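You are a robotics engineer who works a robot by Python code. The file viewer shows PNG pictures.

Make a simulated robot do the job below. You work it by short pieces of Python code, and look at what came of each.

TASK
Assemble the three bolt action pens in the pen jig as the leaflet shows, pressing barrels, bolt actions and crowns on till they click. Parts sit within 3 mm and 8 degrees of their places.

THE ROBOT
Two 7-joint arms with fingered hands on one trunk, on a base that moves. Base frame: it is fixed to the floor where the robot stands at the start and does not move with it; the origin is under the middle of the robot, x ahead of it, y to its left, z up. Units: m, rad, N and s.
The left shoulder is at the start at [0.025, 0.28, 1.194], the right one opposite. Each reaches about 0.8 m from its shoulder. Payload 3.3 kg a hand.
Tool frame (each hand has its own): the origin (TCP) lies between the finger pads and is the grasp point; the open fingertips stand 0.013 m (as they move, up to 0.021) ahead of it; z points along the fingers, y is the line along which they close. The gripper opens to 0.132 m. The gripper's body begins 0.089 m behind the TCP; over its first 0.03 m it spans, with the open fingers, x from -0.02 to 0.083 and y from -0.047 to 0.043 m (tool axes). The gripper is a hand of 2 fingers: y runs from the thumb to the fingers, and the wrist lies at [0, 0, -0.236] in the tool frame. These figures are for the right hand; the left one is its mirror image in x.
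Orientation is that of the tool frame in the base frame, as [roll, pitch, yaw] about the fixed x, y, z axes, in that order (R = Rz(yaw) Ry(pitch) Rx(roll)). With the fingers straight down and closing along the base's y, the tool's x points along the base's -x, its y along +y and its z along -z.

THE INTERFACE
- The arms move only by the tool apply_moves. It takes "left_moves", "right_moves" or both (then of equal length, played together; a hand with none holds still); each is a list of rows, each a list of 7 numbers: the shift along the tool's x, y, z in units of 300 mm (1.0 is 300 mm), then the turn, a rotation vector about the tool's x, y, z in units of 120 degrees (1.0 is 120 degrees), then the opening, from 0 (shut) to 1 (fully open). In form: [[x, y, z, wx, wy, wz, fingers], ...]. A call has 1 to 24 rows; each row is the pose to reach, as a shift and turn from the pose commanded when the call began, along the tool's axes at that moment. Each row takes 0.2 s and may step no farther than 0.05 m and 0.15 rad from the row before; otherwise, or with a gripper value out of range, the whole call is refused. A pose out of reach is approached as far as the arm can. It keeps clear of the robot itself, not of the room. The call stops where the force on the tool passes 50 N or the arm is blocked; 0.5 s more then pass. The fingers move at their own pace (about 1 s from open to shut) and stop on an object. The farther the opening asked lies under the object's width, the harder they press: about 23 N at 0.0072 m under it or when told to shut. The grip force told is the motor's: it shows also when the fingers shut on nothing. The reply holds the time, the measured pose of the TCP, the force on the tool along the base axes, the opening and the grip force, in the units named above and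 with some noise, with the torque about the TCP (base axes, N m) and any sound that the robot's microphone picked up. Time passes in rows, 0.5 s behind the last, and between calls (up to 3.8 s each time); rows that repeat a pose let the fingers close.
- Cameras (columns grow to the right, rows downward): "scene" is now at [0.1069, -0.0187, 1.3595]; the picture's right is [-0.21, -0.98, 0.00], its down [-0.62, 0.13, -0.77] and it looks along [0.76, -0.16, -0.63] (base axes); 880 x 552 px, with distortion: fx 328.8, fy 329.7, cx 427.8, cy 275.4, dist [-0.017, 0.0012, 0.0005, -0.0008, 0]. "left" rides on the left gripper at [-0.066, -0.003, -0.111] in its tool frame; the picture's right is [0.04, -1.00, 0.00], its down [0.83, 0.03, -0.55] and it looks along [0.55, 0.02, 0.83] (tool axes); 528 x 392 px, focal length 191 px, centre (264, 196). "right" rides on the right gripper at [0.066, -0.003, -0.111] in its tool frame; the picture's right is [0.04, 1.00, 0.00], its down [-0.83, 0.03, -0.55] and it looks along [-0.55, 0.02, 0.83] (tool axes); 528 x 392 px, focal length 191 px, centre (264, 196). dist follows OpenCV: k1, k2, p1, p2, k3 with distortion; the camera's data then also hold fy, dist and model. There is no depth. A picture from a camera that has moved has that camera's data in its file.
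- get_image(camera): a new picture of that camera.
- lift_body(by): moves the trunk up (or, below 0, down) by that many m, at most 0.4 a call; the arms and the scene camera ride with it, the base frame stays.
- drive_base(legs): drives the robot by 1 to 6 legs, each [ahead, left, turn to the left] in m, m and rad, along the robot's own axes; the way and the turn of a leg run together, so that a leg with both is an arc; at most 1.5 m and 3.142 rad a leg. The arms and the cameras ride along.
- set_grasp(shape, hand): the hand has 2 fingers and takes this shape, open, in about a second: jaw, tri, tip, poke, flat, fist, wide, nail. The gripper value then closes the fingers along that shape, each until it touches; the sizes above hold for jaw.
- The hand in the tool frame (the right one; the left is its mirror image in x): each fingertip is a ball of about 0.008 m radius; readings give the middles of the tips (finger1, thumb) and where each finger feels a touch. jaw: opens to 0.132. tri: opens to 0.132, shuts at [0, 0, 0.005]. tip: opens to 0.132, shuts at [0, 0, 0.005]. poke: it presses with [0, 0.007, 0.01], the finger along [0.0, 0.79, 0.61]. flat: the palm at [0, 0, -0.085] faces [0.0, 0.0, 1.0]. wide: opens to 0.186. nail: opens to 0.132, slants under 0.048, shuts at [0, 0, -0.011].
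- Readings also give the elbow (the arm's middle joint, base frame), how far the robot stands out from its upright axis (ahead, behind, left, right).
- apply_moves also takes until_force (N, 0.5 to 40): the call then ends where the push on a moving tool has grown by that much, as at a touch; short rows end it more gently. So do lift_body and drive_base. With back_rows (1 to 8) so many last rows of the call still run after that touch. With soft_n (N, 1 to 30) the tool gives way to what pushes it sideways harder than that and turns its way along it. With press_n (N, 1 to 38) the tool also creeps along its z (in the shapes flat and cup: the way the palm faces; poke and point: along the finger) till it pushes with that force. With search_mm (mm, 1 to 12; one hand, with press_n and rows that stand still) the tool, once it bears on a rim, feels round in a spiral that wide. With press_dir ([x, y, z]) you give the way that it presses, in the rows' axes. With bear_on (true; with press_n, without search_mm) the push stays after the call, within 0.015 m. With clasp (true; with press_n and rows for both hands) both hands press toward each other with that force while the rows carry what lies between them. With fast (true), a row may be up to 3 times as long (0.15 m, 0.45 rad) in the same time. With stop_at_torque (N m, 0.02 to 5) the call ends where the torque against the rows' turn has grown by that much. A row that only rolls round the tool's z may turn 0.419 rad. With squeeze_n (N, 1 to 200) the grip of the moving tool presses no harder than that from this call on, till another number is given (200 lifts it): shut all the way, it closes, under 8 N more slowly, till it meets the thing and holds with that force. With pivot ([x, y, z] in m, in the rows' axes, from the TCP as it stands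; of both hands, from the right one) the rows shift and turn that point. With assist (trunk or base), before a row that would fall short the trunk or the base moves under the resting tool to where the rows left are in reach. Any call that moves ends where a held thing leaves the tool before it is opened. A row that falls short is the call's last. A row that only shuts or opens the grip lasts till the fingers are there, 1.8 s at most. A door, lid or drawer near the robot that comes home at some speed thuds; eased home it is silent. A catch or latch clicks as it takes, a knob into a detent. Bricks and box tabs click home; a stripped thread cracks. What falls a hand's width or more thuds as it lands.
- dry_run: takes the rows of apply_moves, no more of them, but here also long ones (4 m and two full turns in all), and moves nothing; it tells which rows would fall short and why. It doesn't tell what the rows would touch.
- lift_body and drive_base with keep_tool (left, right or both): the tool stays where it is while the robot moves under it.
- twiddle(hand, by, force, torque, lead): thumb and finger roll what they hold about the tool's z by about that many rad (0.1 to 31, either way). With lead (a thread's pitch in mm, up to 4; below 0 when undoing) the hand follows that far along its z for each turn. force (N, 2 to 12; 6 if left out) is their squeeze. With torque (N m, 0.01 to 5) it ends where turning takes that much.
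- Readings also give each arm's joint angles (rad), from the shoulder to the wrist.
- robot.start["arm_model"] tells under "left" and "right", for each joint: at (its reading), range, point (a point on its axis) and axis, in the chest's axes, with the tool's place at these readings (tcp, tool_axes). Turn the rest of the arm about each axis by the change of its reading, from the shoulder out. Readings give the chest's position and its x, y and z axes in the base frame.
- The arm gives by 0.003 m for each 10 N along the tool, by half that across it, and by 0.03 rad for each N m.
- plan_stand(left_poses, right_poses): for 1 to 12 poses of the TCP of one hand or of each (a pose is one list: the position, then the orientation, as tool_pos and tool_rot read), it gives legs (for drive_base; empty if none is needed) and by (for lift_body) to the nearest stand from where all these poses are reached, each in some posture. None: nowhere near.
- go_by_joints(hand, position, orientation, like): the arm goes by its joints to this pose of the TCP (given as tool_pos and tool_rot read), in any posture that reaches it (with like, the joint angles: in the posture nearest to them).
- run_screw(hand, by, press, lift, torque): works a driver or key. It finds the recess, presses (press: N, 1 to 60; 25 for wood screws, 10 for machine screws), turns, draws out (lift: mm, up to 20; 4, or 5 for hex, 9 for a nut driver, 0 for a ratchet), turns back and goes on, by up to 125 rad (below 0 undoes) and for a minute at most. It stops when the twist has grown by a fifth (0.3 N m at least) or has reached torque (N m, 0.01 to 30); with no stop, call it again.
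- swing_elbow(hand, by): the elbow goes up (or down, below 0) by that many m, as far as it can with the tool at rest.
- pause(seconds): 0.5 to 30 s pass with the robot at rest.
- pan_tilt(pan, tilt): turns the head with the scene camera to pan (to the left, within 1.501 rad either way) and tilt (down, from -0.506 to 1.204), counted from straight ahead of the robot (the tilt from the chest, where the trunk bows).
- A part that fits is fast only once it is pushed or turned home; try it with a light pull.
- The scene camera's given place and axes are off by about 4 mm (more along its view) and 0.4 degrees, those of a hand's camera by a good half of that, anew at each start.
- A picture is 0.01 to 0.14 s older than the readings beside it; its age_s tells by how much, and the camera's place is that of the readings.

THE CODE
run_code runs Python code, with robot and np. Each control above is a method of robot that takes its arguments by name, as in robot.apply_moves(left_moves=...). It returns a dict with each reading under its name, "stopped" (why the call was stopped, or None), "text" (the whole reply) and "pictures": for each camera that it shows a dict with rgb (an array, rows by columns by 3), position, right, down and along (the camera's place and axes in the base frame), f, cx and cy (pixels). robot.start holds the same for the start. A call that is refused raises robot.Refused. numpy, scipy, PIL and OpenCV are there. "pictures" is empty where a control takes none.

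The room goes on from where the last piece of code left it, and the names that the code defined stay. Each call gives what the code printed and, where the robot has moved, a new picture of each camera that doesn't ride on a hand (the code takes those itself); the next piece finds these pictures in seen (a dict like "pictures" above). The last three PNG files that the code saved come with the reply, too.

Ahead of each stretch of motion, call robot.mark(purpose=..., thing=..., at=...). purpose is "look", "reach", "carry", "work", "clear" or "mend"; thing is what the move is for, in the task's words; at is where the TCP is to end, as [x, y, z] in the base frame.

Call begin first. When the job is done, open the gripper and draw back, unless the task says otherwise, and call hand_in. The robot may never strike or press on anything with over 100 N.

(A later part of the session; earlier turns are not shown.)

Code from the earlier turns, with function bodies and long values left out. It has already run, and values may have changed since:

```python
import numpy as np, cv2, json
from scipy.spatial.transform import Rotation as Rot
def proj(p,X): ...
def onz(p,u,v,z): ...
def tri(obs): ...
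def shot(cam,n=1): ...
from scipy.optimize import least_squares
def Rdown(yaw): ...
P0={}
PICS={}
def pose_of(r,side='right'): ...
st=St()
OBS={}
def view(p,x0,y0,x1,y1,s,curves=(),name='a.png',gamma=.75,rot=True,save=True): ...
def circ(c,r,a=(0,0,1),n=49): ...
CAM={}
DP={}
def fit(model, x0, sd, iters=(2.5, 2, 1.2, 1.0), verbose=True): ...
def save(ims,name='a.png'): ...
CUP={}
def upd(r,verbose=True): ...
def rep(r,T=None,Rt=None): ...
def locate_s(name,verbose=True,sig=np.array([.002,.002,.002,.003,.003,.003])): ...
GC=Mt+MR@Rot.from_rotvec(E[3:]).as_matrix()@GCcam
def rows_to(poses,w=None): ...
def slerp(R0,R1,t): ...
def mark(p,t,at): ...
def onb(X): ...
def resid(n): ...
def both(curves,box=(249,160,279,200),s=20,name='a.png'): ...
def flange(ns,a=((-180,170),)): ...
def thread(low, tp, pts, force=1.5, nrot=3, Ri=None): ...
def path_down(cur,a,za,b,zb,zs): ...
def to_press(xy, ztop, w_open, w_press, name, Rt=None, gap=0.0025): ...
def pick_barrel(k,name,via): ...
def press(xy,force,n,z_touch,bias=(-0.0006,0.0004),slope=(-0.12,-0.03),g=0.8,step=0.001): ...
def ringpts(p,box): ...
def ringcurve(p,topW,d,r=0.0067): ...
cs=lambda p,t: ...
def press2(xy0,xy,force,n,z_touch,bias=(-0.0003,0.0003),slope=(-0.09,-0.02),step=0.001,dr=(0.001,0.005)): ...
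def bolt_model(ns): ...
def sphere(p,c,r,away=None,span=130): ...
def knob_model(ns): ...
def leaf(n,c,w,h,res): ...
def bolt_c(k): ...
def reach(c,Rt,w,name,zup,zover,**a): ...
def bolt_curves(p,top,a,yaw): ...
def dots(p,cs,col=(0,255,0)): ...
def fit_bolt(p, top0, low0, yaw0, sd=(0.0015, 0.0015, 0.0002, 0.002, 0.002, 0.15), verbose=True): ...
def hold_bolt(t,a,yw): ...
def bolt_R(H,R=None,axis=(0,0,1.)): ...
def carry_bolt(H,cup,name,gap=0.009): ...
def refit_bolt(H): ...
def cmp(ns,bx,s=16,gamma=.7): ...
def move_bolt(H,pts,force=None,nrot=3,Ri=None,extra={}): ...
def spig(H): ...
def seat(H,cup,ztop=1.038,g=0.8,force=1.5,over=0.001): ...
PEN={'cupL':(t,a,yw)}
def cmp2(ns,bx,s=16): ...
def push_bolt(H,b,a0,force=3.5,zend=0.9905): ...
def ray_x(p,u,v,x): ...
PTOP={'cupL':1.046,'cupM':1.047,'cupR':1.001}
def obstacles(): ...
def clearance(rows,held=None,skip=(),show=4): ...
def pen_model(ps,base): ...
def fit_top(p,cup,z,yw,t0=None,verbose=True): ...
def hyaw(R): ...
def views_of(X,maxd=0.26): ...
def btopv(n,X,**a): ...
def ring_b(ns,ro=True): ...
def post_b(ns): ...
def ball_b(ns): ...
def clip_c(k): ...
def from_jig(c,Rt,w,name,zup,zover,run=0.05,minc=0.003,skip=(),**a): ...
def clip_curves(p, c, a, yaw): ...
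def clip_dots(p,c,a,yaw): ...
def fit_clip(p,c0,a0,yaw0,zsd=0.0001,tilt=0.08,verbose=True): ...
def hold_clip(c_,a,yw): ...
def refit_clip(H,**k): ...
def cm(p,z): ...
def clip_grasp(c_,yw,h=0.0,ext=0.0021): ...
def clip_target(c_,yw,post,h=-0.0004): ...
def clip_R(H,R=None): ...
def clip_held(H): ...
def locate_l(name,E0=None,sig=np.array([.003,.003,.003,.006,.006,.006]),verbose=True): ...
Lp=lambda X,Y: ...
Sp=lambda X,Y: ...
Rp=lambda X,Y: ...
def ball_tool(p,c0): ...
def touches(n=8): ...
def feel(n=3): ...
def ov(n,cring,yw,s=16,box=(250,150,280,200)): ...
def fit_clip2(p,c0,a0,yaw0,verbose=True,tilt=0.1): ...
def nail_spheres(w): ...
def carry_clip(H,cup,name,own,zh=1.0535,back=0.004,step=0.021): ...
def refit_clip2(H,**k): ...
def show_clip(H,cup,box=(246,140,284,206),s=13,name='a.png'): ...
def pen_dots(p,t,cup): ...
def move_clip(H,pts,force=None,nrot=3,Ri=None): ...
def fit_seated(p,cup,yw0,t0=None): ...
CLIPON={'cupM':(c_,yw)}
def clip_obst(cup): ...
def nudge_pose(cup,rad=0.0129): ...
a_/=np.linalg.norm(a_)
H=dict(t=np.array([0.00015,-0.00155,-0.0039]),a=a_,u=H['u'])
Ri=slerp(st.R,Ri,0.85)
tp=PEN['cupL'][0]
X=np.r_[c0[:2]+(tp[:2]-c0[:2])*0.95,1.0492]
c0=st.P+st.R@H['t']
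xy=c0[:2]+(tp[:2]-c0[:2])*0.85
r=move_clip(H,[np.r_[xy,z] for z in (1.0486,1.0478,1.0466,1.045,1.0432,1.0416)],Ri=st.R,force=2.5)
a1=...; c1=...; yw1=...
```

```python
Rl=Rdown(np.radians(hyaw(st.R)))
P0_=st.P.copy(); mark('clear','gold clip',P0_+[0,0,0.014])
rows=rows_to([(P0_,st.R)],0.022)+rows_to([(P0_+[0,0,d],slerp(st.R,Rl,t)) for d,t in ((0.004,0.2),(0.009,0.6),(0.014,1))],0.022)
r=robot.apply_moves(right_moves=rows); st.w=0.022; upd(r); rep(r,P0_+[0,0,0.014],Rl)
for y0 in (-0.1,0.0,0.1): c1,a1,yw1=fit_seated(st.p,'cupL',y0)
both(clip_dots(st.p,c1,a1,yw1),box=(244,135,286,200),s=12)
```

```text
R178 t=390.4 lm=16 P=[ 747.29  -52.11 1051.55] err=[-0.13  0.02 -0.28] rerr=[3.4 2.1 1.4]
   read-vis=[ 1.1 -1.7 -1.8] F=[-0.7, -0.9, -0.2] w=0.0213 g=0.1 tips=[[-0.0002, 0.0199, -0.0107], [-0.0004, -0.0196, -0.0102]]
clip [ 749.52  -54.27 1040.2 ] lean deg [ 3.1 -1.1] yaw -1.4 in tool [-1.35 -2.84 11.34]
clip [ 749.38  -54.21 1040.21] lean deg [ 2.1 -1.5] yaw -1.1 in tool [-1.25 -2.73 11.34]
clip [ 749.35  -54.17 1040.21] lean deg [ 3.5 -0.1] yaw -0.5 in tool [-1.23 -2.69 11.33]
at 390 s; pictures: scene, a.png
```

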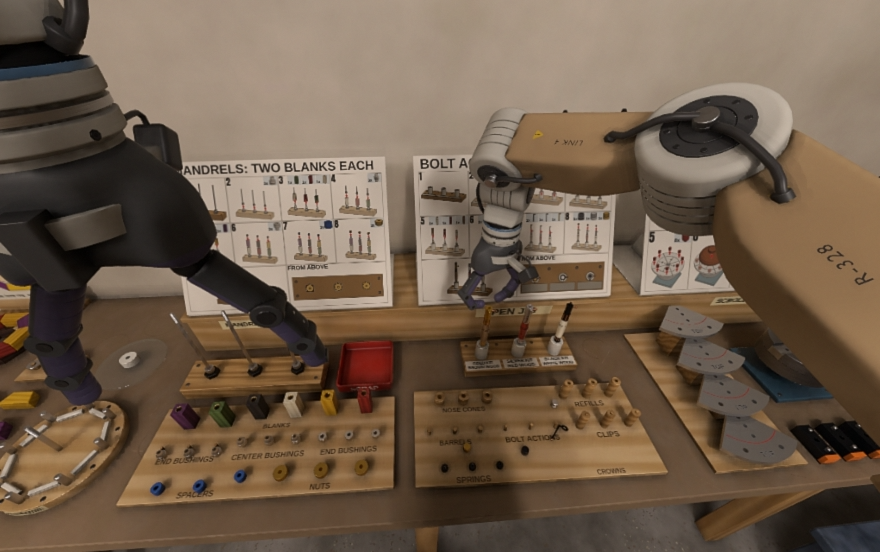

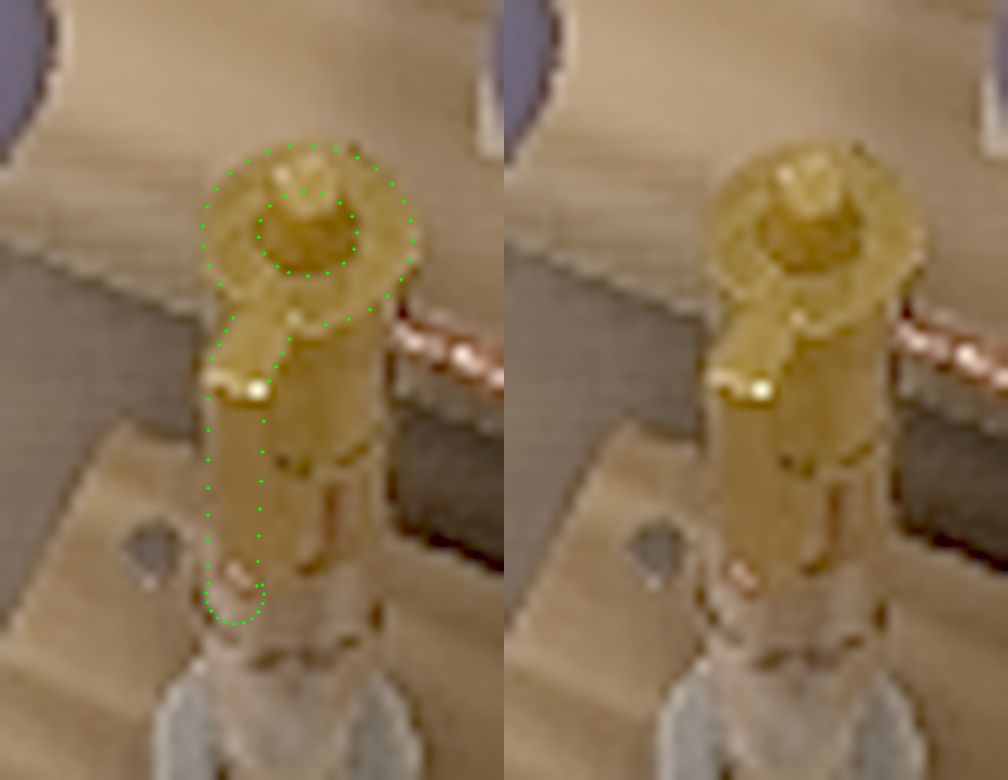

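```python
tp,ax_,ywp=PEN['cupL']
cur=dots(st.p,[circ(tp,0.0065,n=25),circ(tp+[0,0,0.007],0.0021,n=11),circ(tp+[0,0,0.0015],0.0064,n=41)],(255,0,0))
try: cur+=pen_dots(st.p,tp,ax_,ywp)
except Exception as e: print(e)
both(cur,box=(236,120,292,200),s=11)
print(st.rms, len(OBS[st.name]), DP[st.name]*1000)
```

```text
pen_dots() takes 3 positional arguments but 4 were given
0.09344424977424576 16 [-0.16    0.1109  0.1566 -0.114   0.0796  0.9502]
at 390 s; pictures: a.png
```

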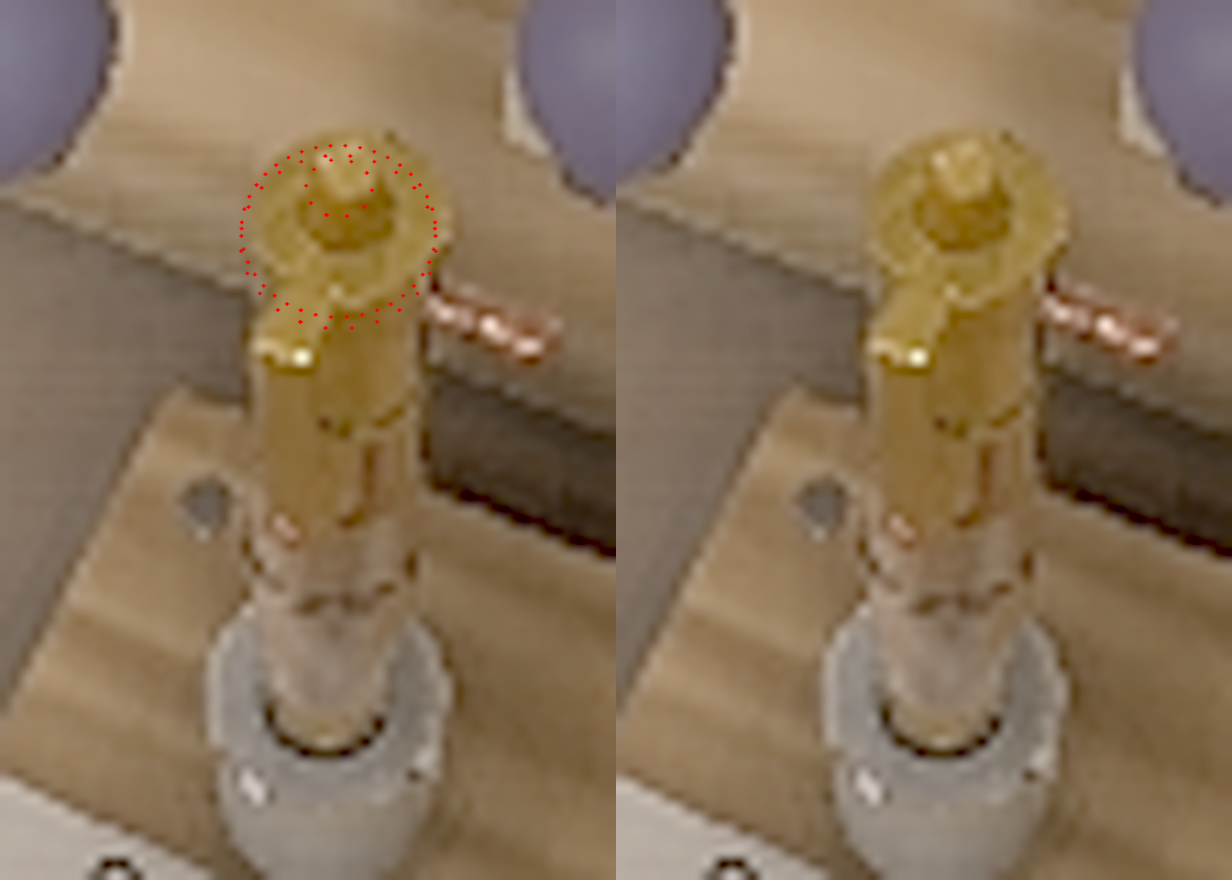

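```python
t1=np.r_[0.7493,-0.0542,1.0387]
save(np.hstack([view(st.p,236,120,292,200,11,pen_dots(st.p,t1,'cupL'),save=False,gamma=.55),view(st.p,236,120,292,200,11,pen_dots(st.p,tp+[0,0,0.0023],'cupL'),save=False,gamma=.55)]))
PICS['S20']=shot('scene',6); ps=locate_s('S20')
uv=proj(ps,[t1])[0]; print(uv)
cur=dots(ps,[np.array([PEN[c][0]+[0,0,0.007],PEN[c][0],PEN[c][0]-[0,0,0.0395]]) for c in PEN],(0,255,0))
view(ps,int(uv[0])-25,int(uv[1])-20,int(uv[0])+105,int(uv[1])+65,10,cur,name='b.png',rot=False,gamma=.6)
```

```text
S20 25 rms 0.18 [-2.76  2.87  0.61  4.01  1.24 -1.24]
[488.4197 307.9329]
at 390 s; pictures: a.png, b.png
```

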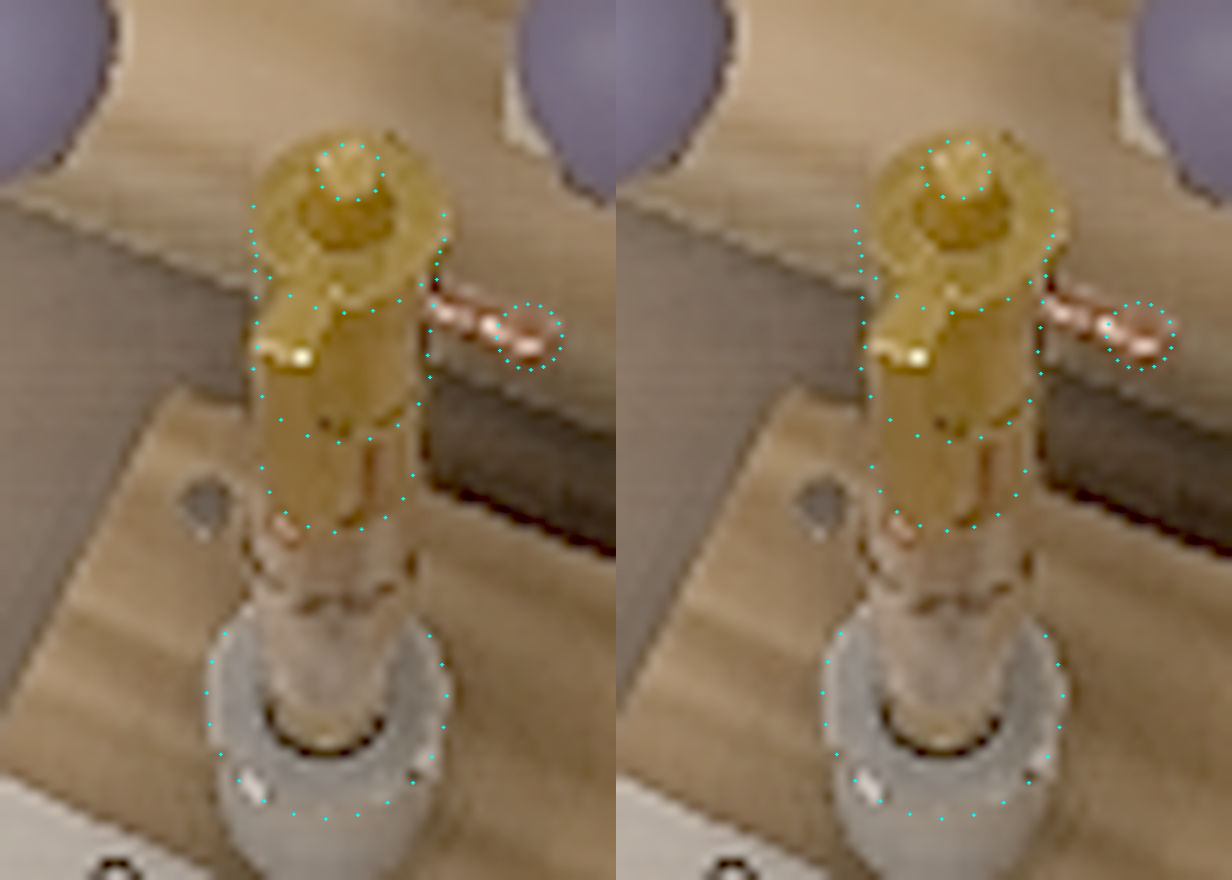

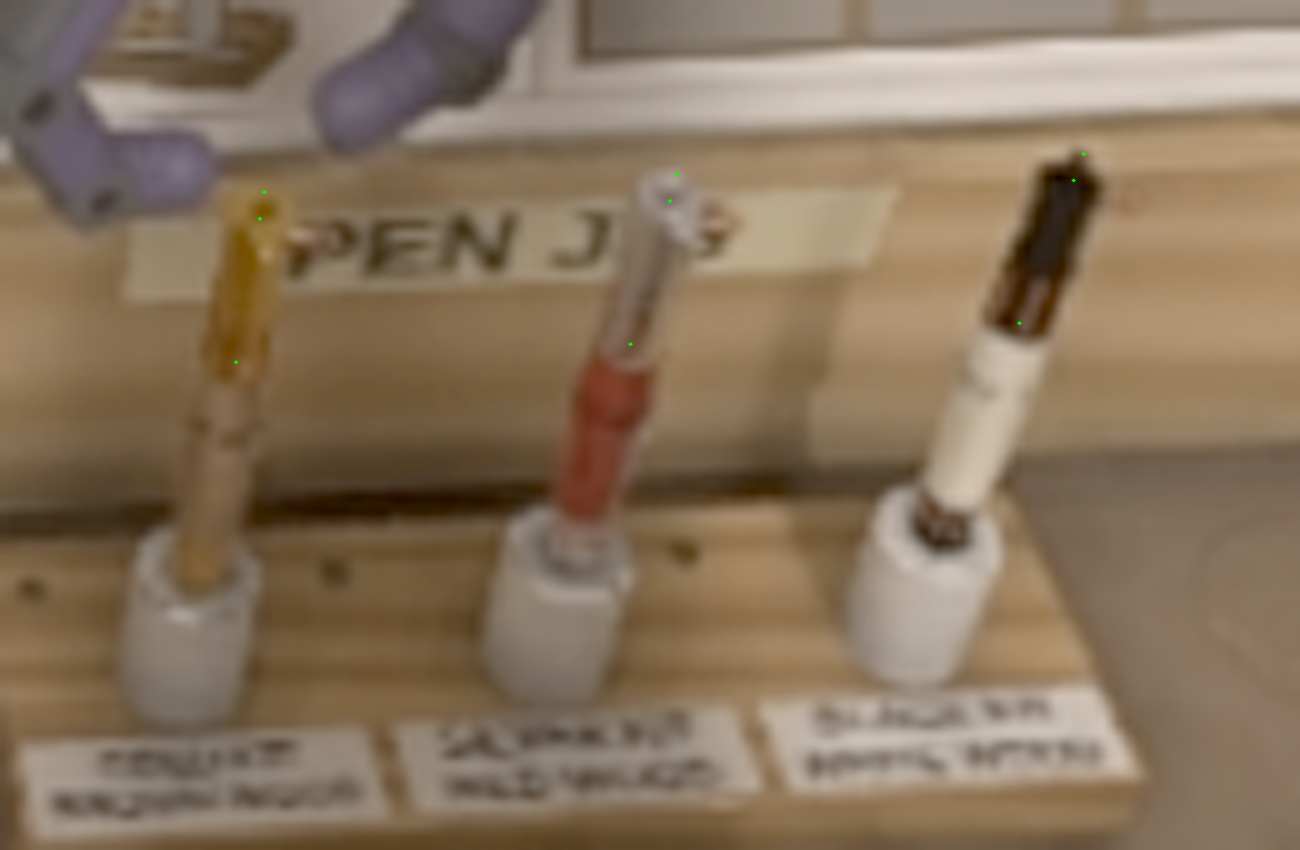

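```python
t1=np.r_[0.7493,-0.0542,1.0387]; a=t1-np.r_[CUP['cupL'][:2],0.925]; a/=np.linalg.norm(a)
PEN['cupL']=(t1,a,PEN['cupL'][2]); print(PTOP)
CLIPON['cupL']=(np.r_[0.7494,-0.0542,1.0402],np.radians(-1.0)); clip_obst('cupL')
am=robot.start['arm_model']['right']
print(am if not isinstance(am,dict) else {k:v for k,v in am.items()})
XK=np.array([0.576,-0.161,0.895])
print(views_of(XK,0.24)[-40:])
print(st.r['text'])
view(CAM['S20'],400,200,880,520,3,rot=False,name='a.png')
```

```text
{'cupL': 1.046, 'cupM': 1.046, 'cupR': 1.046}
{'at': [2.60072, 0.32568, -2.02476, 1.66086, -1.46084, 0.91944, 1.16117], 'range': [[-1.15192, 2.96706], [-0.40143, 2.56563], [-2.56563, 2.56563], [0.03491, 2.51327], [-1.46608, 1.46608], [-2.00713, 2.00713], [-3.00197, 3.00197]], 'point': [[0.0164, -0.2137, 0.001], [0.0164, -0.2798, 0.001], [0.0588, -0.3077, 0.0721], [0.1726, -0.3487, 0.2386], [0.2823, -0.182, 0.2514], [0.3352, -0.2044, 0.2102], [0.337, -0.2044, 0.1552]], 'axis': [[0.0, -1.0, 0.0004], [0.8588, -0.0002, -0.5123], [0.4854, -0.3196, 0.8138], [-0.6999, 0.4157, 0.5808], [0.5305, -0.2418, 0.8125], [0.3984, 0.9171, 0.0127], [0.0316, 0.0001, -0.9995]], 'slides': [False, False, False, False, False, False, False], 'tcp': [0.3427, -0.2044, -0.0261], 'tool_axes': [[-0.9995, 0.0003, -0.0316], [0.0003, 1.0, 0.0001], [0.0316, 0.0001, -0.9995]]}
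[('R60', 230, -77, 54), ('R106', 157, 111, 76), ('R107', 155, 107, 76), ('R108', 155, 107, 76), ('R115', 162, -102, 69), ('R116', 162, -102, 70), ('R121', 151, -132, 84), ('R122', 151, -135, 85), ('R123', 151, -135, 85), ('R137', 180, -120, 60), ('R138', 179, -118, 60), ('R139', 179, -118, 60), ('R140', 181, -118, 60), ('R141', 188, -80, 55), ('R142', 186, -79, 55), ('R143', 186, -79, 55), ('R144', 189, -79, 55), ('R145', 212, -79, 59), ('R146', 212, -80, 59), ('R147', 203, -119, 56), ('R148', 184, -120, 51), ('R149', 184, -120, 51), ('R150', 184, -120, 51), ('R151', 183, -119, 51), ('R152', 183, -119, 51), ('R153', 184, -119, 51), ('R154', 186, -119, 52), ('R155', 185, -119, 52), ('R156', 186, -119, 52), ('R157', 186, -119, 52), ('R158', 186, -119, 52), ('R159', 186, -119, 52), ('R160', 186, -119, 52), ('R161', 187, -119, 52), ('R162', 192, -120, 53), ('R170', 219, -109, 41), ('R171', 218, -109, 41), ('R172', 219, -109, 41), ('R173', 219, -109, 41), ('R174', 224, -110, 43)]
time_s: 390.4
left_tool_pos: [0.46, 0.2393, 1.2897]
left_tool_rot: [-3.141, -0.001, -3.012]
left_wrist_force: [-0.2, -0.1, -1.2]
left_torque: [0.03, -0.01, -0.01]
left_width: 0.1319
left_gripper_force: 0.1
left_shape: jaw
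left_fingertips: [[0.0005, 0.0738, 0.005], [-0.0007, -0.0751, 0.0042]]
left_joint angles: [2.557, 0.202, -1.609, 1.824, -1.463, 0.969, -1.482]
left_elbow: [0.355, 0.4337, 1.5539]
right_tool_pos: [0.7484, -0.0538, 1.0498]
right_tool_rot: [3.138, -0.003, -2.788]
right_wrist_force: [-0.7, -0.9, -0.2]
right_torque: [0.0, 0.01, -0.01]
right_width: 0.0213
right_gripper_force: 0.1
right_shape: nail
right_fingertips: [[-0.0002, 0.0199, -0.0107], [-0.0004, -0.0196, -0.0102]]
right_joint angles: [1.878, 0.113, -2.231, 0.937, -1.225, 0.607, 0.607]
right_elbow: [0.5519, -0.1514, 1.3868]
right joints allow a turn about the tool's z of: [2.618, -3.84]
trunk travel left (down, up): [-0.595, 0.166]
robot x, y, heading: [0.2093, 0.1007, 0.127]
stands out: [0.56, 0.294, 0.36, 0.368]
chest position: [0.219, 0.0995, 1.314]
chest axes: [[0.9915, 0.1301, -0.009], [-0.1301, 0.9915, 0.0002], [0.0089, 0.0009, 1.0]]
head pan, tilt: [-0.211, 0.682]
at 390 s; pictures: a.png
```

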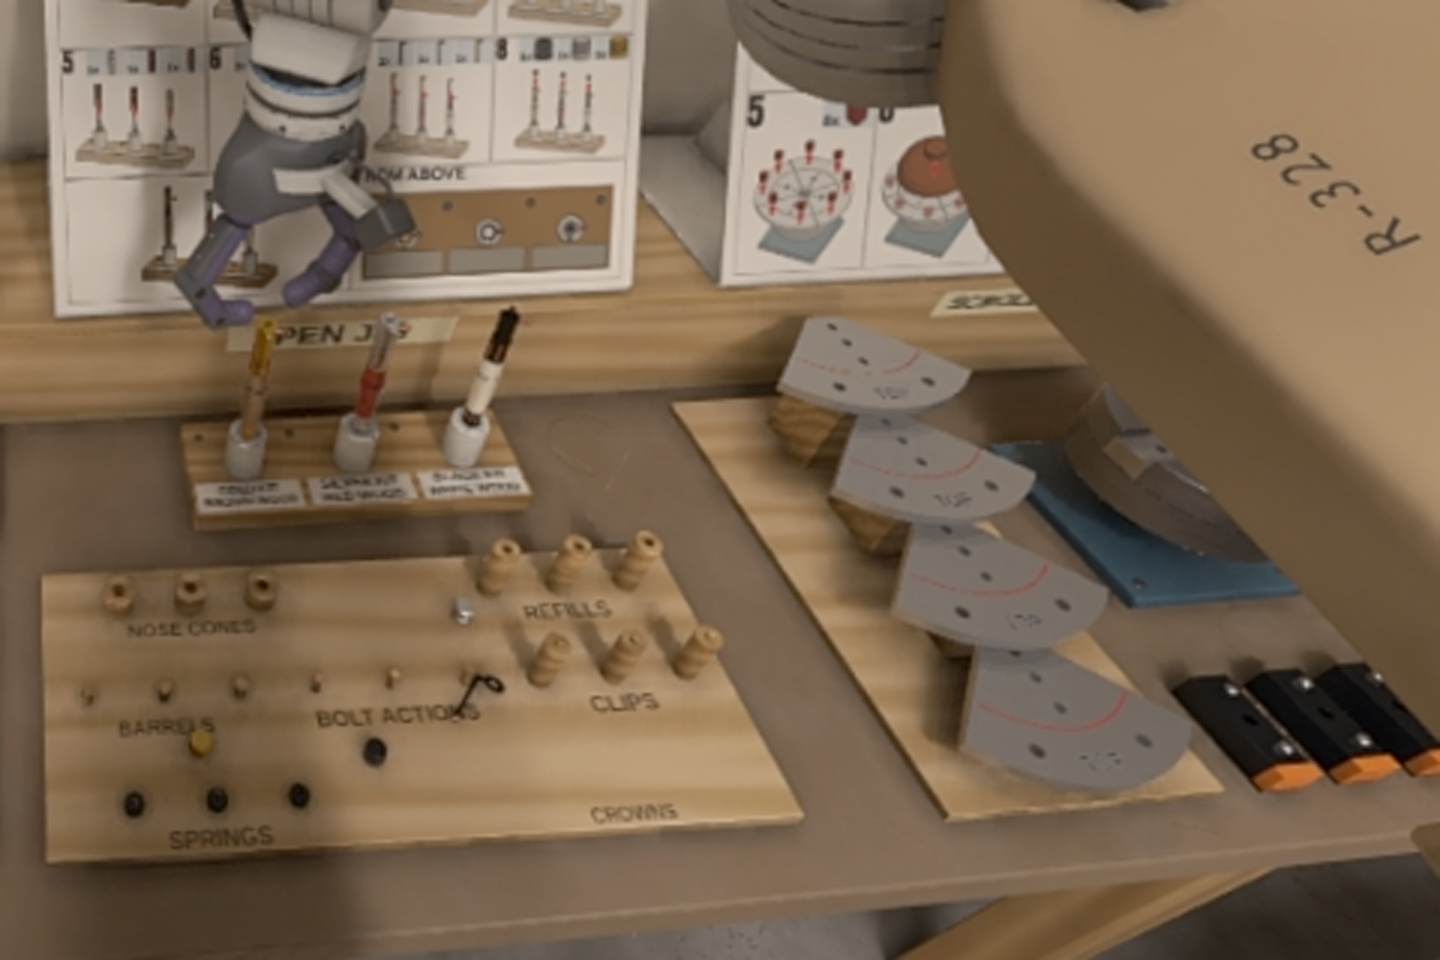

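```python
AM=robot.start['arm_model']['right']; Q0=np.array(AM['at']); QR=np.array(AM['range']); AP=np.array(AM['point']); AA=np.array(AM['axis']); AA/=np.linalg.norm(AA,axis=1)[:,None]
def chest(r=None):
    r=st.r if r is None else r
    return np.array(r['chest position']),np.array(r['chest axes']).T
print([k for k in st.r if 'chest' in k])
def FK(q,ch=None):
    cp,cR=chest() if ch is None else ch
    R=np.eye(3); t=np.zeros(3); pts=[]
    for i in range(7):
        pts.append(R@AP[i]+t)
        Ri=Rot.from_rotvec(AA[i]*(q[i]-Q0[i])).as_matrix(); t=t+R@(AP[i]-Ri@AP[i]); R=R@Ri
    P=R@np.array(AM['tcp'])+t; Rt=R@np.array(AM['tool_axes']).T
    return cp+cR@P,cR@Rt,cp+np.array(pts)@cR.T
P_,R_,pts=FK(st.r['right_joint angles']); print(P_,st.r['right_tool_pos'],Rot.from_matrix(R_.T@pose_of(st.r)[1]).as_rotvec(),'\n',pts,st.r['right_elbow'])
def IK(P,R,q0,wq=0.002):
    def f(q):
        p,r,_=FK(q); return np.r_[(p-P)*10,Rot.from_matrix(r.T@R).as_rotvec(),(q-q0)*wq]
    s=least_squares(f,np.clip(q0,QR[:,0]+1e-3,QR[:,1]-1e-3),bounds=(QR[:,0],QR[:,1])); return s.x,np.linalg.norm(s.fun[:6])
def Rside(psi,th,flip=False):
    psi,th=np.radians([psi,th]); z=np.array([np.cos(psi)*np.sin(th),np.sin(psi)*np.sin(th),-np.cos(th)]); x=np.array([np.sin(psi),-np.cos(psi),0])*(-1 if flip else 1)
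    return np.stack([x,np.cross(z,x),z],1)
rng=np.random.default_rng(0); qn=np.array(st.r['right_joint angles'])
for psi in (-45,-30,-20):
  for flip in (False,True):
    R=Rside(psi,83,flip); P=np.array([0.634,-0.198,0.958]); sol=[]
    for i in range(14):
        q,e=IK(P,R,qn if i==0 else rng.uniform(QR[:,0],QR[:,1]))
        if e<0.005: sol.append((np.min(np.minimum(q-QR[:,0],QR[:,1]-q)),q,FK(q)[2][3],i))
    sol.sort(key=lambda s:-s[0]); print(psi,flip,len(sol))
    for s in sol[:2]+[s for s in sol if s[3]==0]: print('   ',round(s[0],2),s[1].round(2),s[2].round(3),s[3])
```

```text
['chest position', 'chest axes']
[ 0.7447 -0.0538  1.0516] [0.7484, -0.0538, 1.0498] [-0.0004  0.0041  0.0011] 
 [[ 0.2631 -0.1102  1.3148]
 [ 0.2717 -0.1758  1.3148]
 [ 0.3551 -0.1747  1.3406]
 [ 0.5545 -0.1493  1.3848]
 [ 0.7115 -0.0317  1.3462]
 [ 0.7446 -0.0545  1.288 ]
 [ 0.7447 -0.0544  1.233 ]] [0.5519, -0.1514, 1.3868]
-45 False 1
    0.0 [-0.17 -0.4  -0.22  1.62  1.08  0.28  2.98] [ 0.236 -0.06   1.049] 4
-45 True 1
    0.0 [-0.17 -0.4  -0.22  1.62  1.08  0.28 -0.16] [ 0.236 -0.06   1.049] 5
-30 False 2
    0.0 [-0.4  -0.4  -0.05  1.86  0.55  0.19  2.88] [ 0.178 -0.072  1.058] 3
    0.0 [-0.35 -0.19 -0.3   1.83  0.88  0.11  3.  ] [ 0.19  -0.124  1.039] 9
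-30 True 5
    0.0 [-0.13  0.16 -0.81  1.74  1.47 -0.13  0.05] [ 0.255 -0.205  1.024] 7
    0.0 [-0.13  0.16 -0.81  1.74  1.47 -0.13  0.05] [ 0.255 -0.205  1.024] 6
-20 False 6
    0.01 [-0.48 -0.39  0.12  1.95  0.21  0.1   2.9 ] [ 0.158 -0.082  1.062] 1
    0.0 [-0.48 -0.4   0.13  1.95  0.2   0.11  2.89] [ 0.158 -0.079  1.063] 13
-20 True 5
    0.36 [-0.45 -0.04 -0.28  1.92  0.72  0.04 -0.06] [ 0.168 -0.17   1.041] 6
    0.21 [-0.25  0.3  -0.75  1.86  1.26 -0.12  0.11] [ 0.229 -0.249  1.035] 8
at 390 s; pictures: none, as the robot has not moved
```

```python
ps=CAM['S20']
for nm,(u,v) in dict(pl4_left=(960,750),pl4_back=(975,652),pl4_front=(1090,785),pl3_left=(893,612),pl3_back=(910,525),pl2_left=(832,495),board_fl=(950,818),parts_fr=(803,818),table_edge=(700,905)).items():
    print(nm,[ (onz(ps,400+u/3-.33,200+v/3-.33,z)*1000).round(0) for z in (0.885,0.92,0.94,0.96)])
view(CAM['R170'],0,60,200,392,3,name='a.png')
XK=np.array([0.576,-0.161,0.895])
ims=[]
for n in ('R146','R147','R148','R162','R170','R174'):
    p=CAM[n]; uv=proj(p,[XK])[0]; ims.append(view(p,uv[0]-26,uv[1]-20,uv[0]+26,uv[1]+20,9,save=False,gamma=.6)[:360,:468])
save([np.hstack(ims[:3]),np.hstack(ims[3:])],'b.png')
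```

```text
pl4_left [array([ 521., -436.,  885.]), array([ 509., -405.,  920.]), array([ 502., -387.,  940.]), array([ 495., -369.,  960.])]
pl4_back [array([ 577., -492.,  885.]), array([ 561., -457.,  920.]), array([ 552., -437.,  940.]), array([ 544., -417.,  960.])]
pl4_front [array([ 496., -497.,  885.]), array([ 485., -462.,  920.]), array([ 479., -442.,  940.]), array([ 473., -422.,  960.])]
pl3_left [array([ 607., -458.,  885.]), array([ 590., -426.,  920.]), array([ 580., -407.,  940.]), array([ 570., -388.,  960.])]
pl3_back [array([ 668., -518.,  885.]), array([ 647., -481.,  920.]), array([ 635., -461.,  940.]), array([ 623., -440.,  960.])]
pl2_left [array([ 697., -479.,  885.]), array([ 674., -445.,  920.]), array([ 661., -425.,  940.]), array([ 648., -406.,  960.])]
board_fl [array([ 488., -403.,  885.]), array([ 477., -373.,  920.]), array([ 472., -357.,  940.]), array([ 466., -340.,  960.])]
parts_fr [array([ 495., -320.,  885.]), array([ 485., -295.,  920.]), array([ 479., -281.,  940.]), array([ 473., -267.,  960.])]
table_edge [array([ 461., -239.,  885.]), array([ 452., -219.,  920.]), array([ 447., -208.,  940.]), array([ 442., -197.,  960.])]
at 390 s; pictures: a.png, b.png
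```

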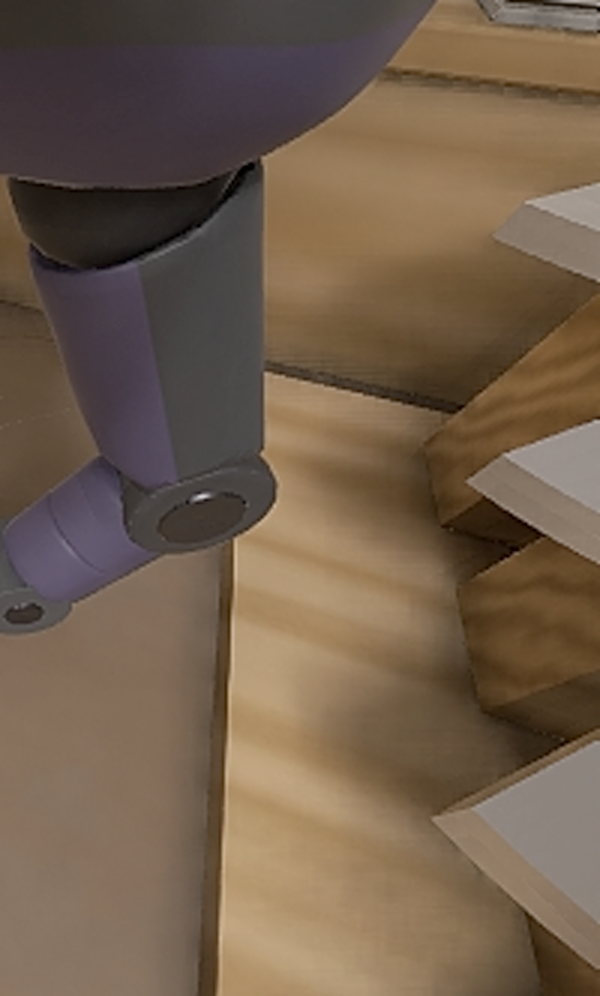

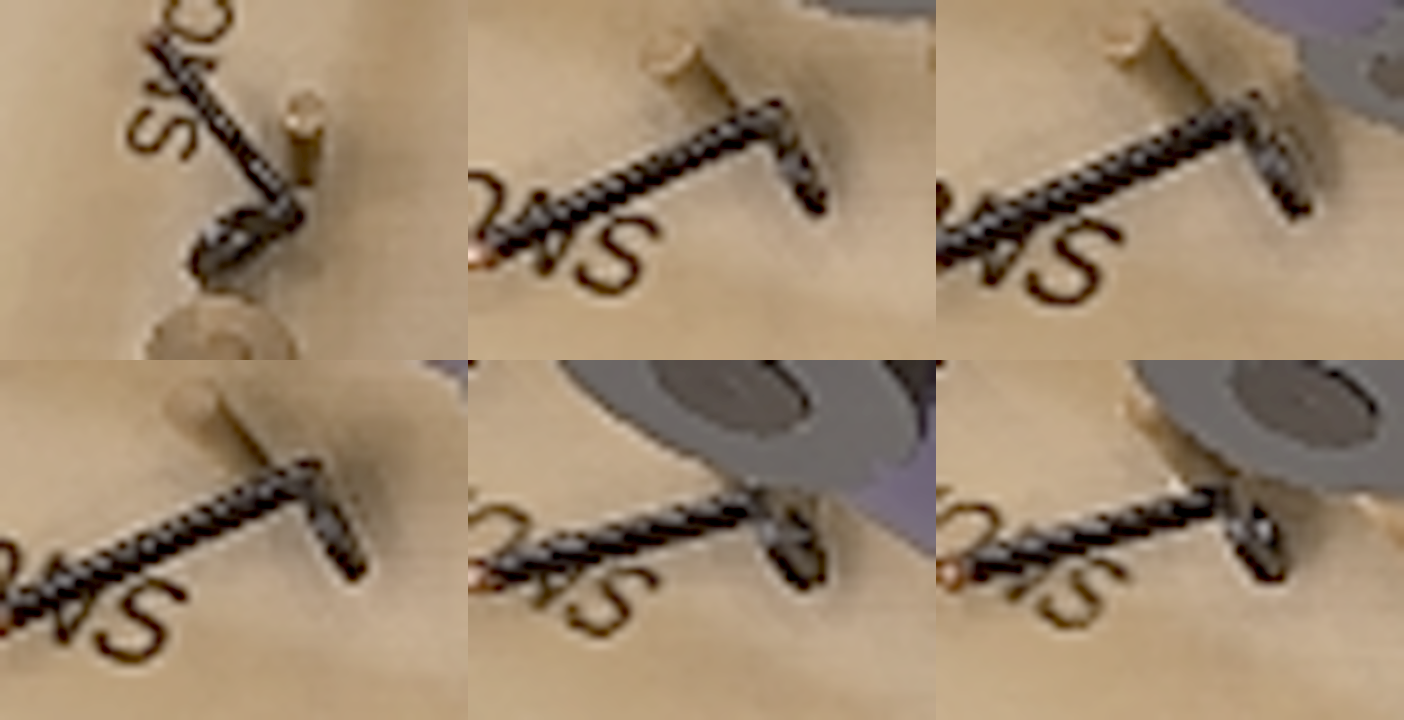

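```python
p=CAM['R170']
for nm,(u,v),(a,b) in (('pl3',(893,607),(450,812)),('pl2',(832,490),(503,458))):
    X,e=tri([(ps,400+u/3-.33,200+v/3-.33),(p,200-a/3-.5,392-b/3-.5)]); print(nm,(X*1000).round(1),np.round(np.array(e)*1000,1))
def clip3(p,c,a,u):
    # c: centre of the ring's top face; a: axis (away from the blade); u: toward the tab
    v=np.cross(a,u); cm=c-a*0.00075; out={}
    t=np.radians(np.linspace(30,330,25))[:,None]; d=p['position']-cm; sg=np.sign(d@a)
    nr=np.cos(t)*u+np.sin(t)*v; facing=(nr@d>0)[:,None]
    out['ring']=cm+0.0064*nr+np.where(facing,-1,1)*sg*0.00075*a
    t=np.radians(np.linspace(0,345,16))[:,None]; out['hole']=cm+sg*0.00075*a+0.003*(np.cos(t)*u+np.sin(t)*v)
    b0=c+0.0102*u; s=np.linspace(0.004,0.028,8)[:,None]; dd=p['position']-b0; n=np.cross(a,dd); n/=np.linalg.norm(n); hw=abs(n@v)*0.0018+abs(n@u)*0.0007
    out['blade']=[b0-s*a+n*hw,b0-s*a-n*hw]
    out['ball']=sphere(p,b0-0.0324*a,0.002,-a,100)
    return out
def lying(x):
    b=Rot.from_euler('z',x[3]).apply([1,0,0.]); t=np.array([b[1],-b[0],0]); a=-b*np.cos(x[5])+np.array([0,0,np.sin(x[5])]); dn=np.cross(t,a); dn*=-np.sign(dn[2])
    return np.array(x[:3]),a,t*np.cos(x[4])+dn*np.sin(x[4])
NS=['R146','R147','R148','R162']
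def m(x):
    out=[]
    for n in NS:
        q=CAM[n]; d=clip3(q,*lying(x)); out+=[(q,d['blade'][0]),(q,d['blade'][1])]
        R_=d['ring']; out+=[(q,R_[:12]),(q,R_[13:])]
    return out
x=fit(m,[0.5785,-0.1725,0.8966,np.radians(135),0.39,0],[.002,.002,.0004,.1,.05,.02]); print(np.degrees(x[3:]))
ims=[]
for n in ('R146','R147','R148','R162','R170','R174'):
    q=CAM[n]; uv=proj(q,[XK])[0]; d=clip3(q,*lying(x)); ims.append(view(q,uv[0]-26,uv[1]-20,uv[0]+26,uv[1]+20,9,dots(q,[d['ring'],d['hole'],d['ball']]+d['blade']),save=False,gamma=.6)[:360,:468])
save([np.hstack(ims[:3]),np.hstack(ims[3:])],'b.png')
```

```text
pl3 [ 585.5 -414.   934. ] [0.6 0.6]
pl2 [ 655.4 -414.6  955.2] [1.1 1.1]
fit [ 579.63 -172.6   897.04 2337.05  410.05   18.37] sd [ 0.08  0.12  0.21  5.36 12.44  5.62] n 158 med|r| 0.11
[133.9029  23.4941   1.0527]
at 390 s; pictures: b.png
```

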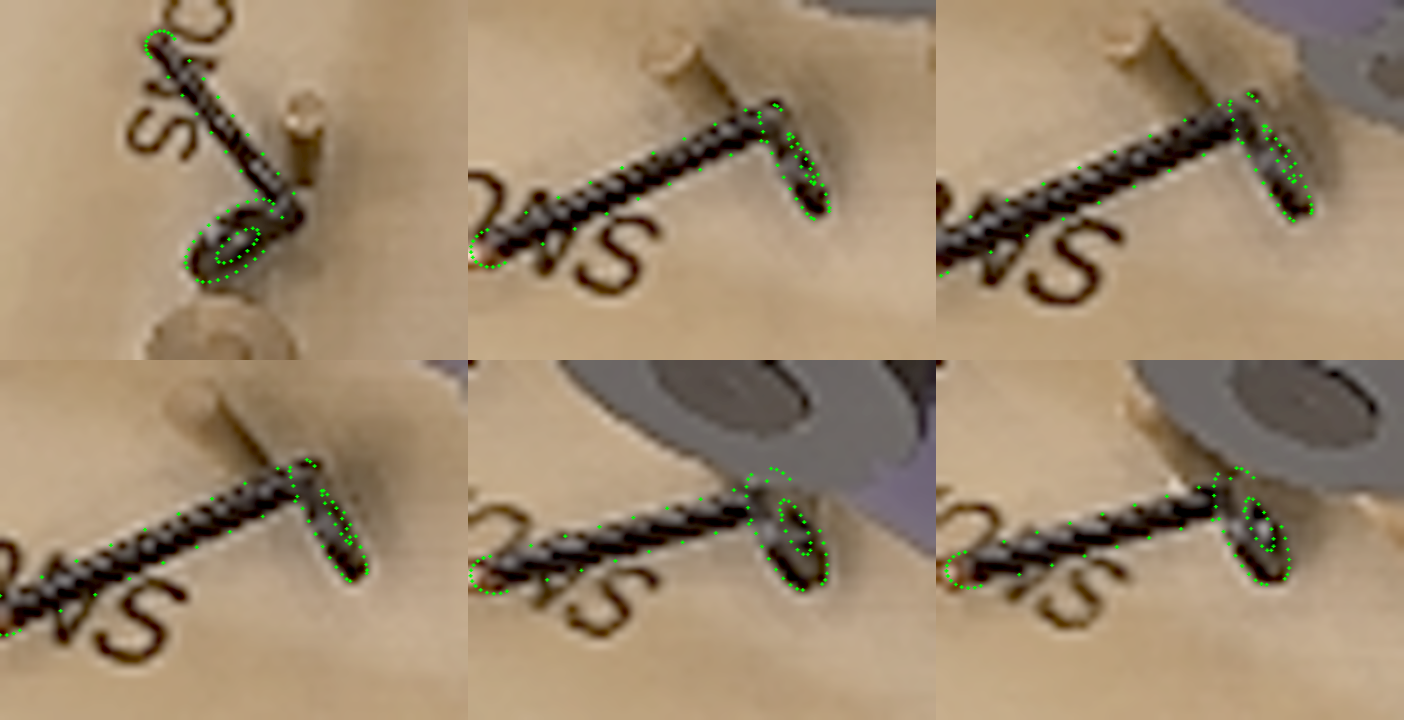

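```python
LK=lying(x); xK=x.copy()
cK=LK[0]-LK[1]*0.00075; print(cK)
for k in ('ref1','ref2','ref3'): print(k,onb(P0[k]+[0,0.0013,0])*1000)
RK=Rdown(xK[3]-np.pi/2-np.pi); print(hyaw(RK))
TK=np.r_[(cK-RK@GC)[:2],0.9042]
RS=Rside(35,84,True); TS=np.array([0.6425,-0.300,0.957])-RS@GC
poses=[]
for t in np.linspace(0,1,7)[1:]: poses.append((st.P+(TK+[0,0,0.07]-st.P)*t,slerp(st.R,RK,t)))
poses+=[(TK,RK),(TK+[0,0,0.1],RK)]
for t in np.linspace(0,1,7)[1:]: poses.append((TK+[0,0,0.1]+(TS+[0,0,0.05]-TK-[0,0,0.1])*t,slerp(RK,RS,t)))
poses+=[(TS,RS)]
d=robot.dry_run(right_moves=rows_to(poses,0.02)); print(d['text'])
q=np.array(st.r['right_joint angles'])
def IKc(P,R,q0):
    mid=QR.mean(1); half=(QR[:,1]-QR[:,0])/2
    def f(q):
        p,r,_=FK(q); return np.r_[(p-P)*30,Rot.from_matrix(r.T@R).as_rotvec()*5,(q-q0)*0.02,0.02*((q-mid)/half)**7]
    s=least_squares(f,np.clip(q0,QR[:,0]+1e-3,QR[:,1]-1e-3),bounds=(QR[:,0],QR[:,1])); return s.x,np.linalg.norm(s.fun[:6])
for P,R in poses:
    q,e=IKc(P,R,q); print(q.round(2),round(e,3),FK(q)[2][[3,4,5]].round(3).tolist())
```

```text
[ 0.5791 -0.1721  0.897 ]
ref1 [ 643.423  -196.6887  985.9505]
ref2 [ 641.7169 -243.2463  985.4035]
ref3 [ 639.9994 -289.4954  985.4875]
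-136.09711306876196
right hand would fall short: row 5, 6, 7, 8, 9, 10, 11 (row 5: joint 5, 7 at its end (1 is at the shoulder); short by 0.011 m and 0.122 rad; another posture of the arm reaches the last pose; with assist the robot looks for a place from which the rows are in reach)
right fingertips at the last pose, as now bent (base frame): [[0.631, -0.31, 0.977], [0.627, -0.312, 0.938]]
[ 1.88  0.27 -2.13  1.21 -1.23  0.44  1.16] 0.0 [[0.555, -0.194, 1.387], [0.693, -0.058, 1.339], [0.72, -0.073, 1.275]]
[ 1.88  0.41 -2.09  1.44 -1.21  0.33  1.71] 0.0 [[0.55, -0.233, 1.385], [0.671, -0.084, 1.329], [0.691, -0.093, 1.262]]
[ 1.88  0.53 -2.07  1.63 -1.21  0.24  2.23] 0.0 [[0.542, -0.266, 1.38], [0.648, -0.107, 1.318], [0.663, -0.113, 1.249]]
[ 1.85  0.64 -2.05  1.8  -1.22  0.15  2.73] 0.0 [[0.533, -0.295, 1.37], [0.625, -0.13, 1.306], [0.635, -0.133, 1.236]]
[ 1.56  0.81 -1.64  1.82 -1.47  0.02  3.  ] 0.463 [[0.515, -0.337, 1.308], [0.624, -0.17, 1.292], [0.623, -0.168, 1.221]]
[ 1.29  1.01 -1.36  1.73 -1.47  0.07  3.  ] 1.805 [[0.473, -0.383, 1.269], [0.626, -0.254, 1.261], [0.622, -0.242, 1.192]]
[ 0.85  0.93 -1.01  1.72 -1.47 -0.27  3.  ] 1.268 [[0.453, -0.374, 1.198], [0.61, -0.251, 1.188], [0.596, -0.225, 1.124]]
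[ 1.52  0.99 -1.57  1.71 -1.47  0.21  3.  ] 1.96 [[0.483, -0.378, 1.304], [0.635, -0.247, 1.294], [0.635, -0.242, 1.223]]
[ 0.81  1.22 -0.74  2.21 -1.47 -0.25  3.  ] 1.308 [[0.404, -0.428, 1.248], [0.534, -0.28, 1.285], [0.537, -0.256, 1.219]]
[ 2.17  1.26 -2.57  2.46 -0.81 -0.65  3.  ] 0.281 [[0.405, -0.434, 1.353], [0.483, -0.269, 1.271], [0.479, -0.241, 1.206]]
[ 1.75  1.66 -2.33  2.45 -0.3  -0.75  2.08] 0.001 [[0.307, -0.466, 1.295], [0.425, -0.325, 1.215], [0.447, -0.271, 1.175]]
[ 1.31  1.71 -2.32  2.29  0.46 -0.36  1.41] 0.0 [[0.287, -0.468, 1.301], [0.375, -0.364, 1.155], [0.427, -0.323, 1.13]]
[ 0.96  1.58 -2.23  1.98  0.88  0.06  1.3 ] 0.0 [[0.316, -0.464, 1.289], [0.365, -0.405, 1.105], [0.427, -0.38, 1.081]]
[ 0.61  1.37 -2.02  1.48  1.27  0.37  1.45] 0.0 [[0.344, -0.449, 1.24], [0.378, -0.454, 1.043], [0.446, -0.438, 1.033]]
[ 0.3   1.19 -1.71  1.21  1.29  0.42  1.52] 0.0 [[0.34, -0.43, 1.186], [0.377, -0.451, 0.991], [0.446, -0.438, 0.983]]
at 390 s; pictures: scene
```

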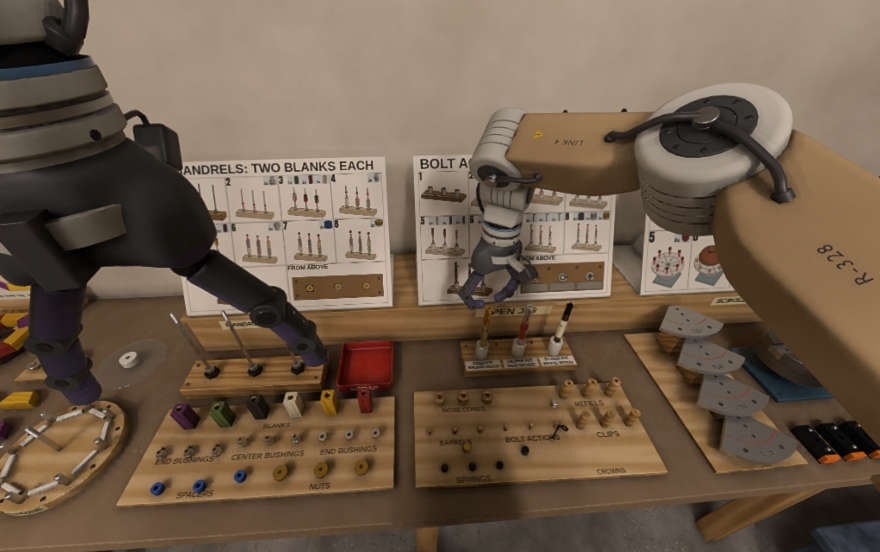

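```python
RK=Rdown(xK[3]-np.pi/2); print(hyaw(RK))
TK=np.r_[(cK-RK@GC)[:2],0.9042]
RS=Rside(33,84,False); TS=np.array([0.642,-0.300,0.957])-RS@GC
poses=[]
for t in np.linspace(0,1,4)[1:]: poses.append((st.P+(TK+[0,0,0.07]-st.P)*t,slerp(st.R,RK,t)))
poses+=[(TK,RK),(TK+[0,0,0.1],RK)]
for t in np.linspace(0,1,9)[1:]: poses.append((TK+[0,0,0.1]+(TS+[0,0,0.06]-TK-[0,0,0.1])*t,slerp(RK,RS,t)))
poses+=[(TS,RS)]
print(np.degrees(Rot.from_matrix(RK.T@RS).magnitude()))
d=robot.dry_run(right_moves=rows_to(poses,0.02)); print(d['text'])
q=np.array(st.r['right_joint angles'])
for P,R in poses:
    q,e=IKc(P,R,q); print(q.round(2),round(e,3),FK(q)[2][[3,4,5]].round(3).tolist())
view(seen['scene'],430,170,600,330,7,rot=False,name='a.png')
view(seen['scene'],0,0,380,420,2.5,rot=False,name='b.png')
```

```text
43.90288693123803
110.07670133361265
every row is in reach
right fingertips at the last pose, as now bent (base frame): [[0.627, -0.312, 0.938], [0.63, -0.309, 0.977]]
[ 1.91  0.39 -2.14  1.45 -1.17  0.36  0.68] 0.0 [[0.549, -0.23, 1.391], [0.669, -0.083, 1.328], [0.691, -0.092, 1.262]]
[ 1.9   0.61 -2.13  1.81 -1.15  0.17  0.66] 0.0 [[0.533, -0.29, 1.381], [0.624, -0.129, 1.306], [0.635, -0.132, 1.236]]
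[ 1.86  0.81 -2.14  2.07 -1.16 -0.    0.57] 0.0 [[0.509, -0.341, 1.361], [0.579, -0.172, 1.281], [0.579, -0.172, 1.211]]
[ 1.62  0.79 -2.12  1.93 -1.07 -0.15  0.46] 0.0 [[0.518, -0.334, 1.309], [0.589, -0.175, 1.211], [0.579, -0.172, 1.141]]
[ 1.93  0.83 -2.1   2.11 -1.23  0.07  0.59] 0.0 [[0.502, -0.346, 1.376], [0.574, -0.171, 1.311], [0.579, -0.172, 1.241]]
[ 1.96  0.93 -2.13  2.29 -1.22 -0.18  0.52] 0.0 [[0.484, -0.368, 1.373], [0.539, -0.187, 1.308], [0.54, -0.186, 1.238]]
[ 1.93  1.07 -2.14  2.43 -1.21 -0.47  0.36] 0.0 [[0.459, -0.397, 1.356], [0.508, -0.213, 1.296], [0.504, -0.207, 1.226]]
[ 1.79  1.32 -2.08  2.5  -1.05 -0.73 -0.06] 0.0 [[0.405, -0.436, 1.322], [0.479, -0.257, 1.273], [0.471, -0.234, 1.206]]
[ 1.58  1.64 -2.14  2.47 -0.33 -0.79 -1.  ] 0.001 [[0.313, -0.465, 1.3], [0.426, -0.32, 1.222], [0.446, -0.266, 1.18]]
[ 1.3   1.71 -2.23  2.38  0.35 -0.52 -1.64] 0.0 [[0.287, -0.468, 1.304], [0.382, -0.35, 1.173], [0.429, -0.304, 1.148]]
[ 1.05  1.67 -2.2   2.2   0.69 -0.19 -1.84] 0.0 [[0.297, -0.467, 1.303], [0.364, -0.378, 1.137], [0.422, -0.344, 1.113]]
[ 0.84  1.56 -2.14  1.94  0.96  0.11 -1.86] 0.0 [[0.318, -0.463, 1.286], [0.362, -0.411, 1.098], [0.426, -0.387, 1.077]]
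[ 0.61  1.41 -2.01  1.58  1.24  0.33 -1.75] 0.0 [[0.339, -0.453, 1.25], [0.373, -0.447, 1.053], [0.44, -0.431, 1.042]]
[ 0.29  1.2  -1.72  1.26  1.29  0.38 -1.66] 0.0 [[0.339, -0.431, 1.188], [0.372, -0.444, 0.991], [0.44, -0.431, 0.982]]
at 390 s; pictures: scene, a.png, b.png
```

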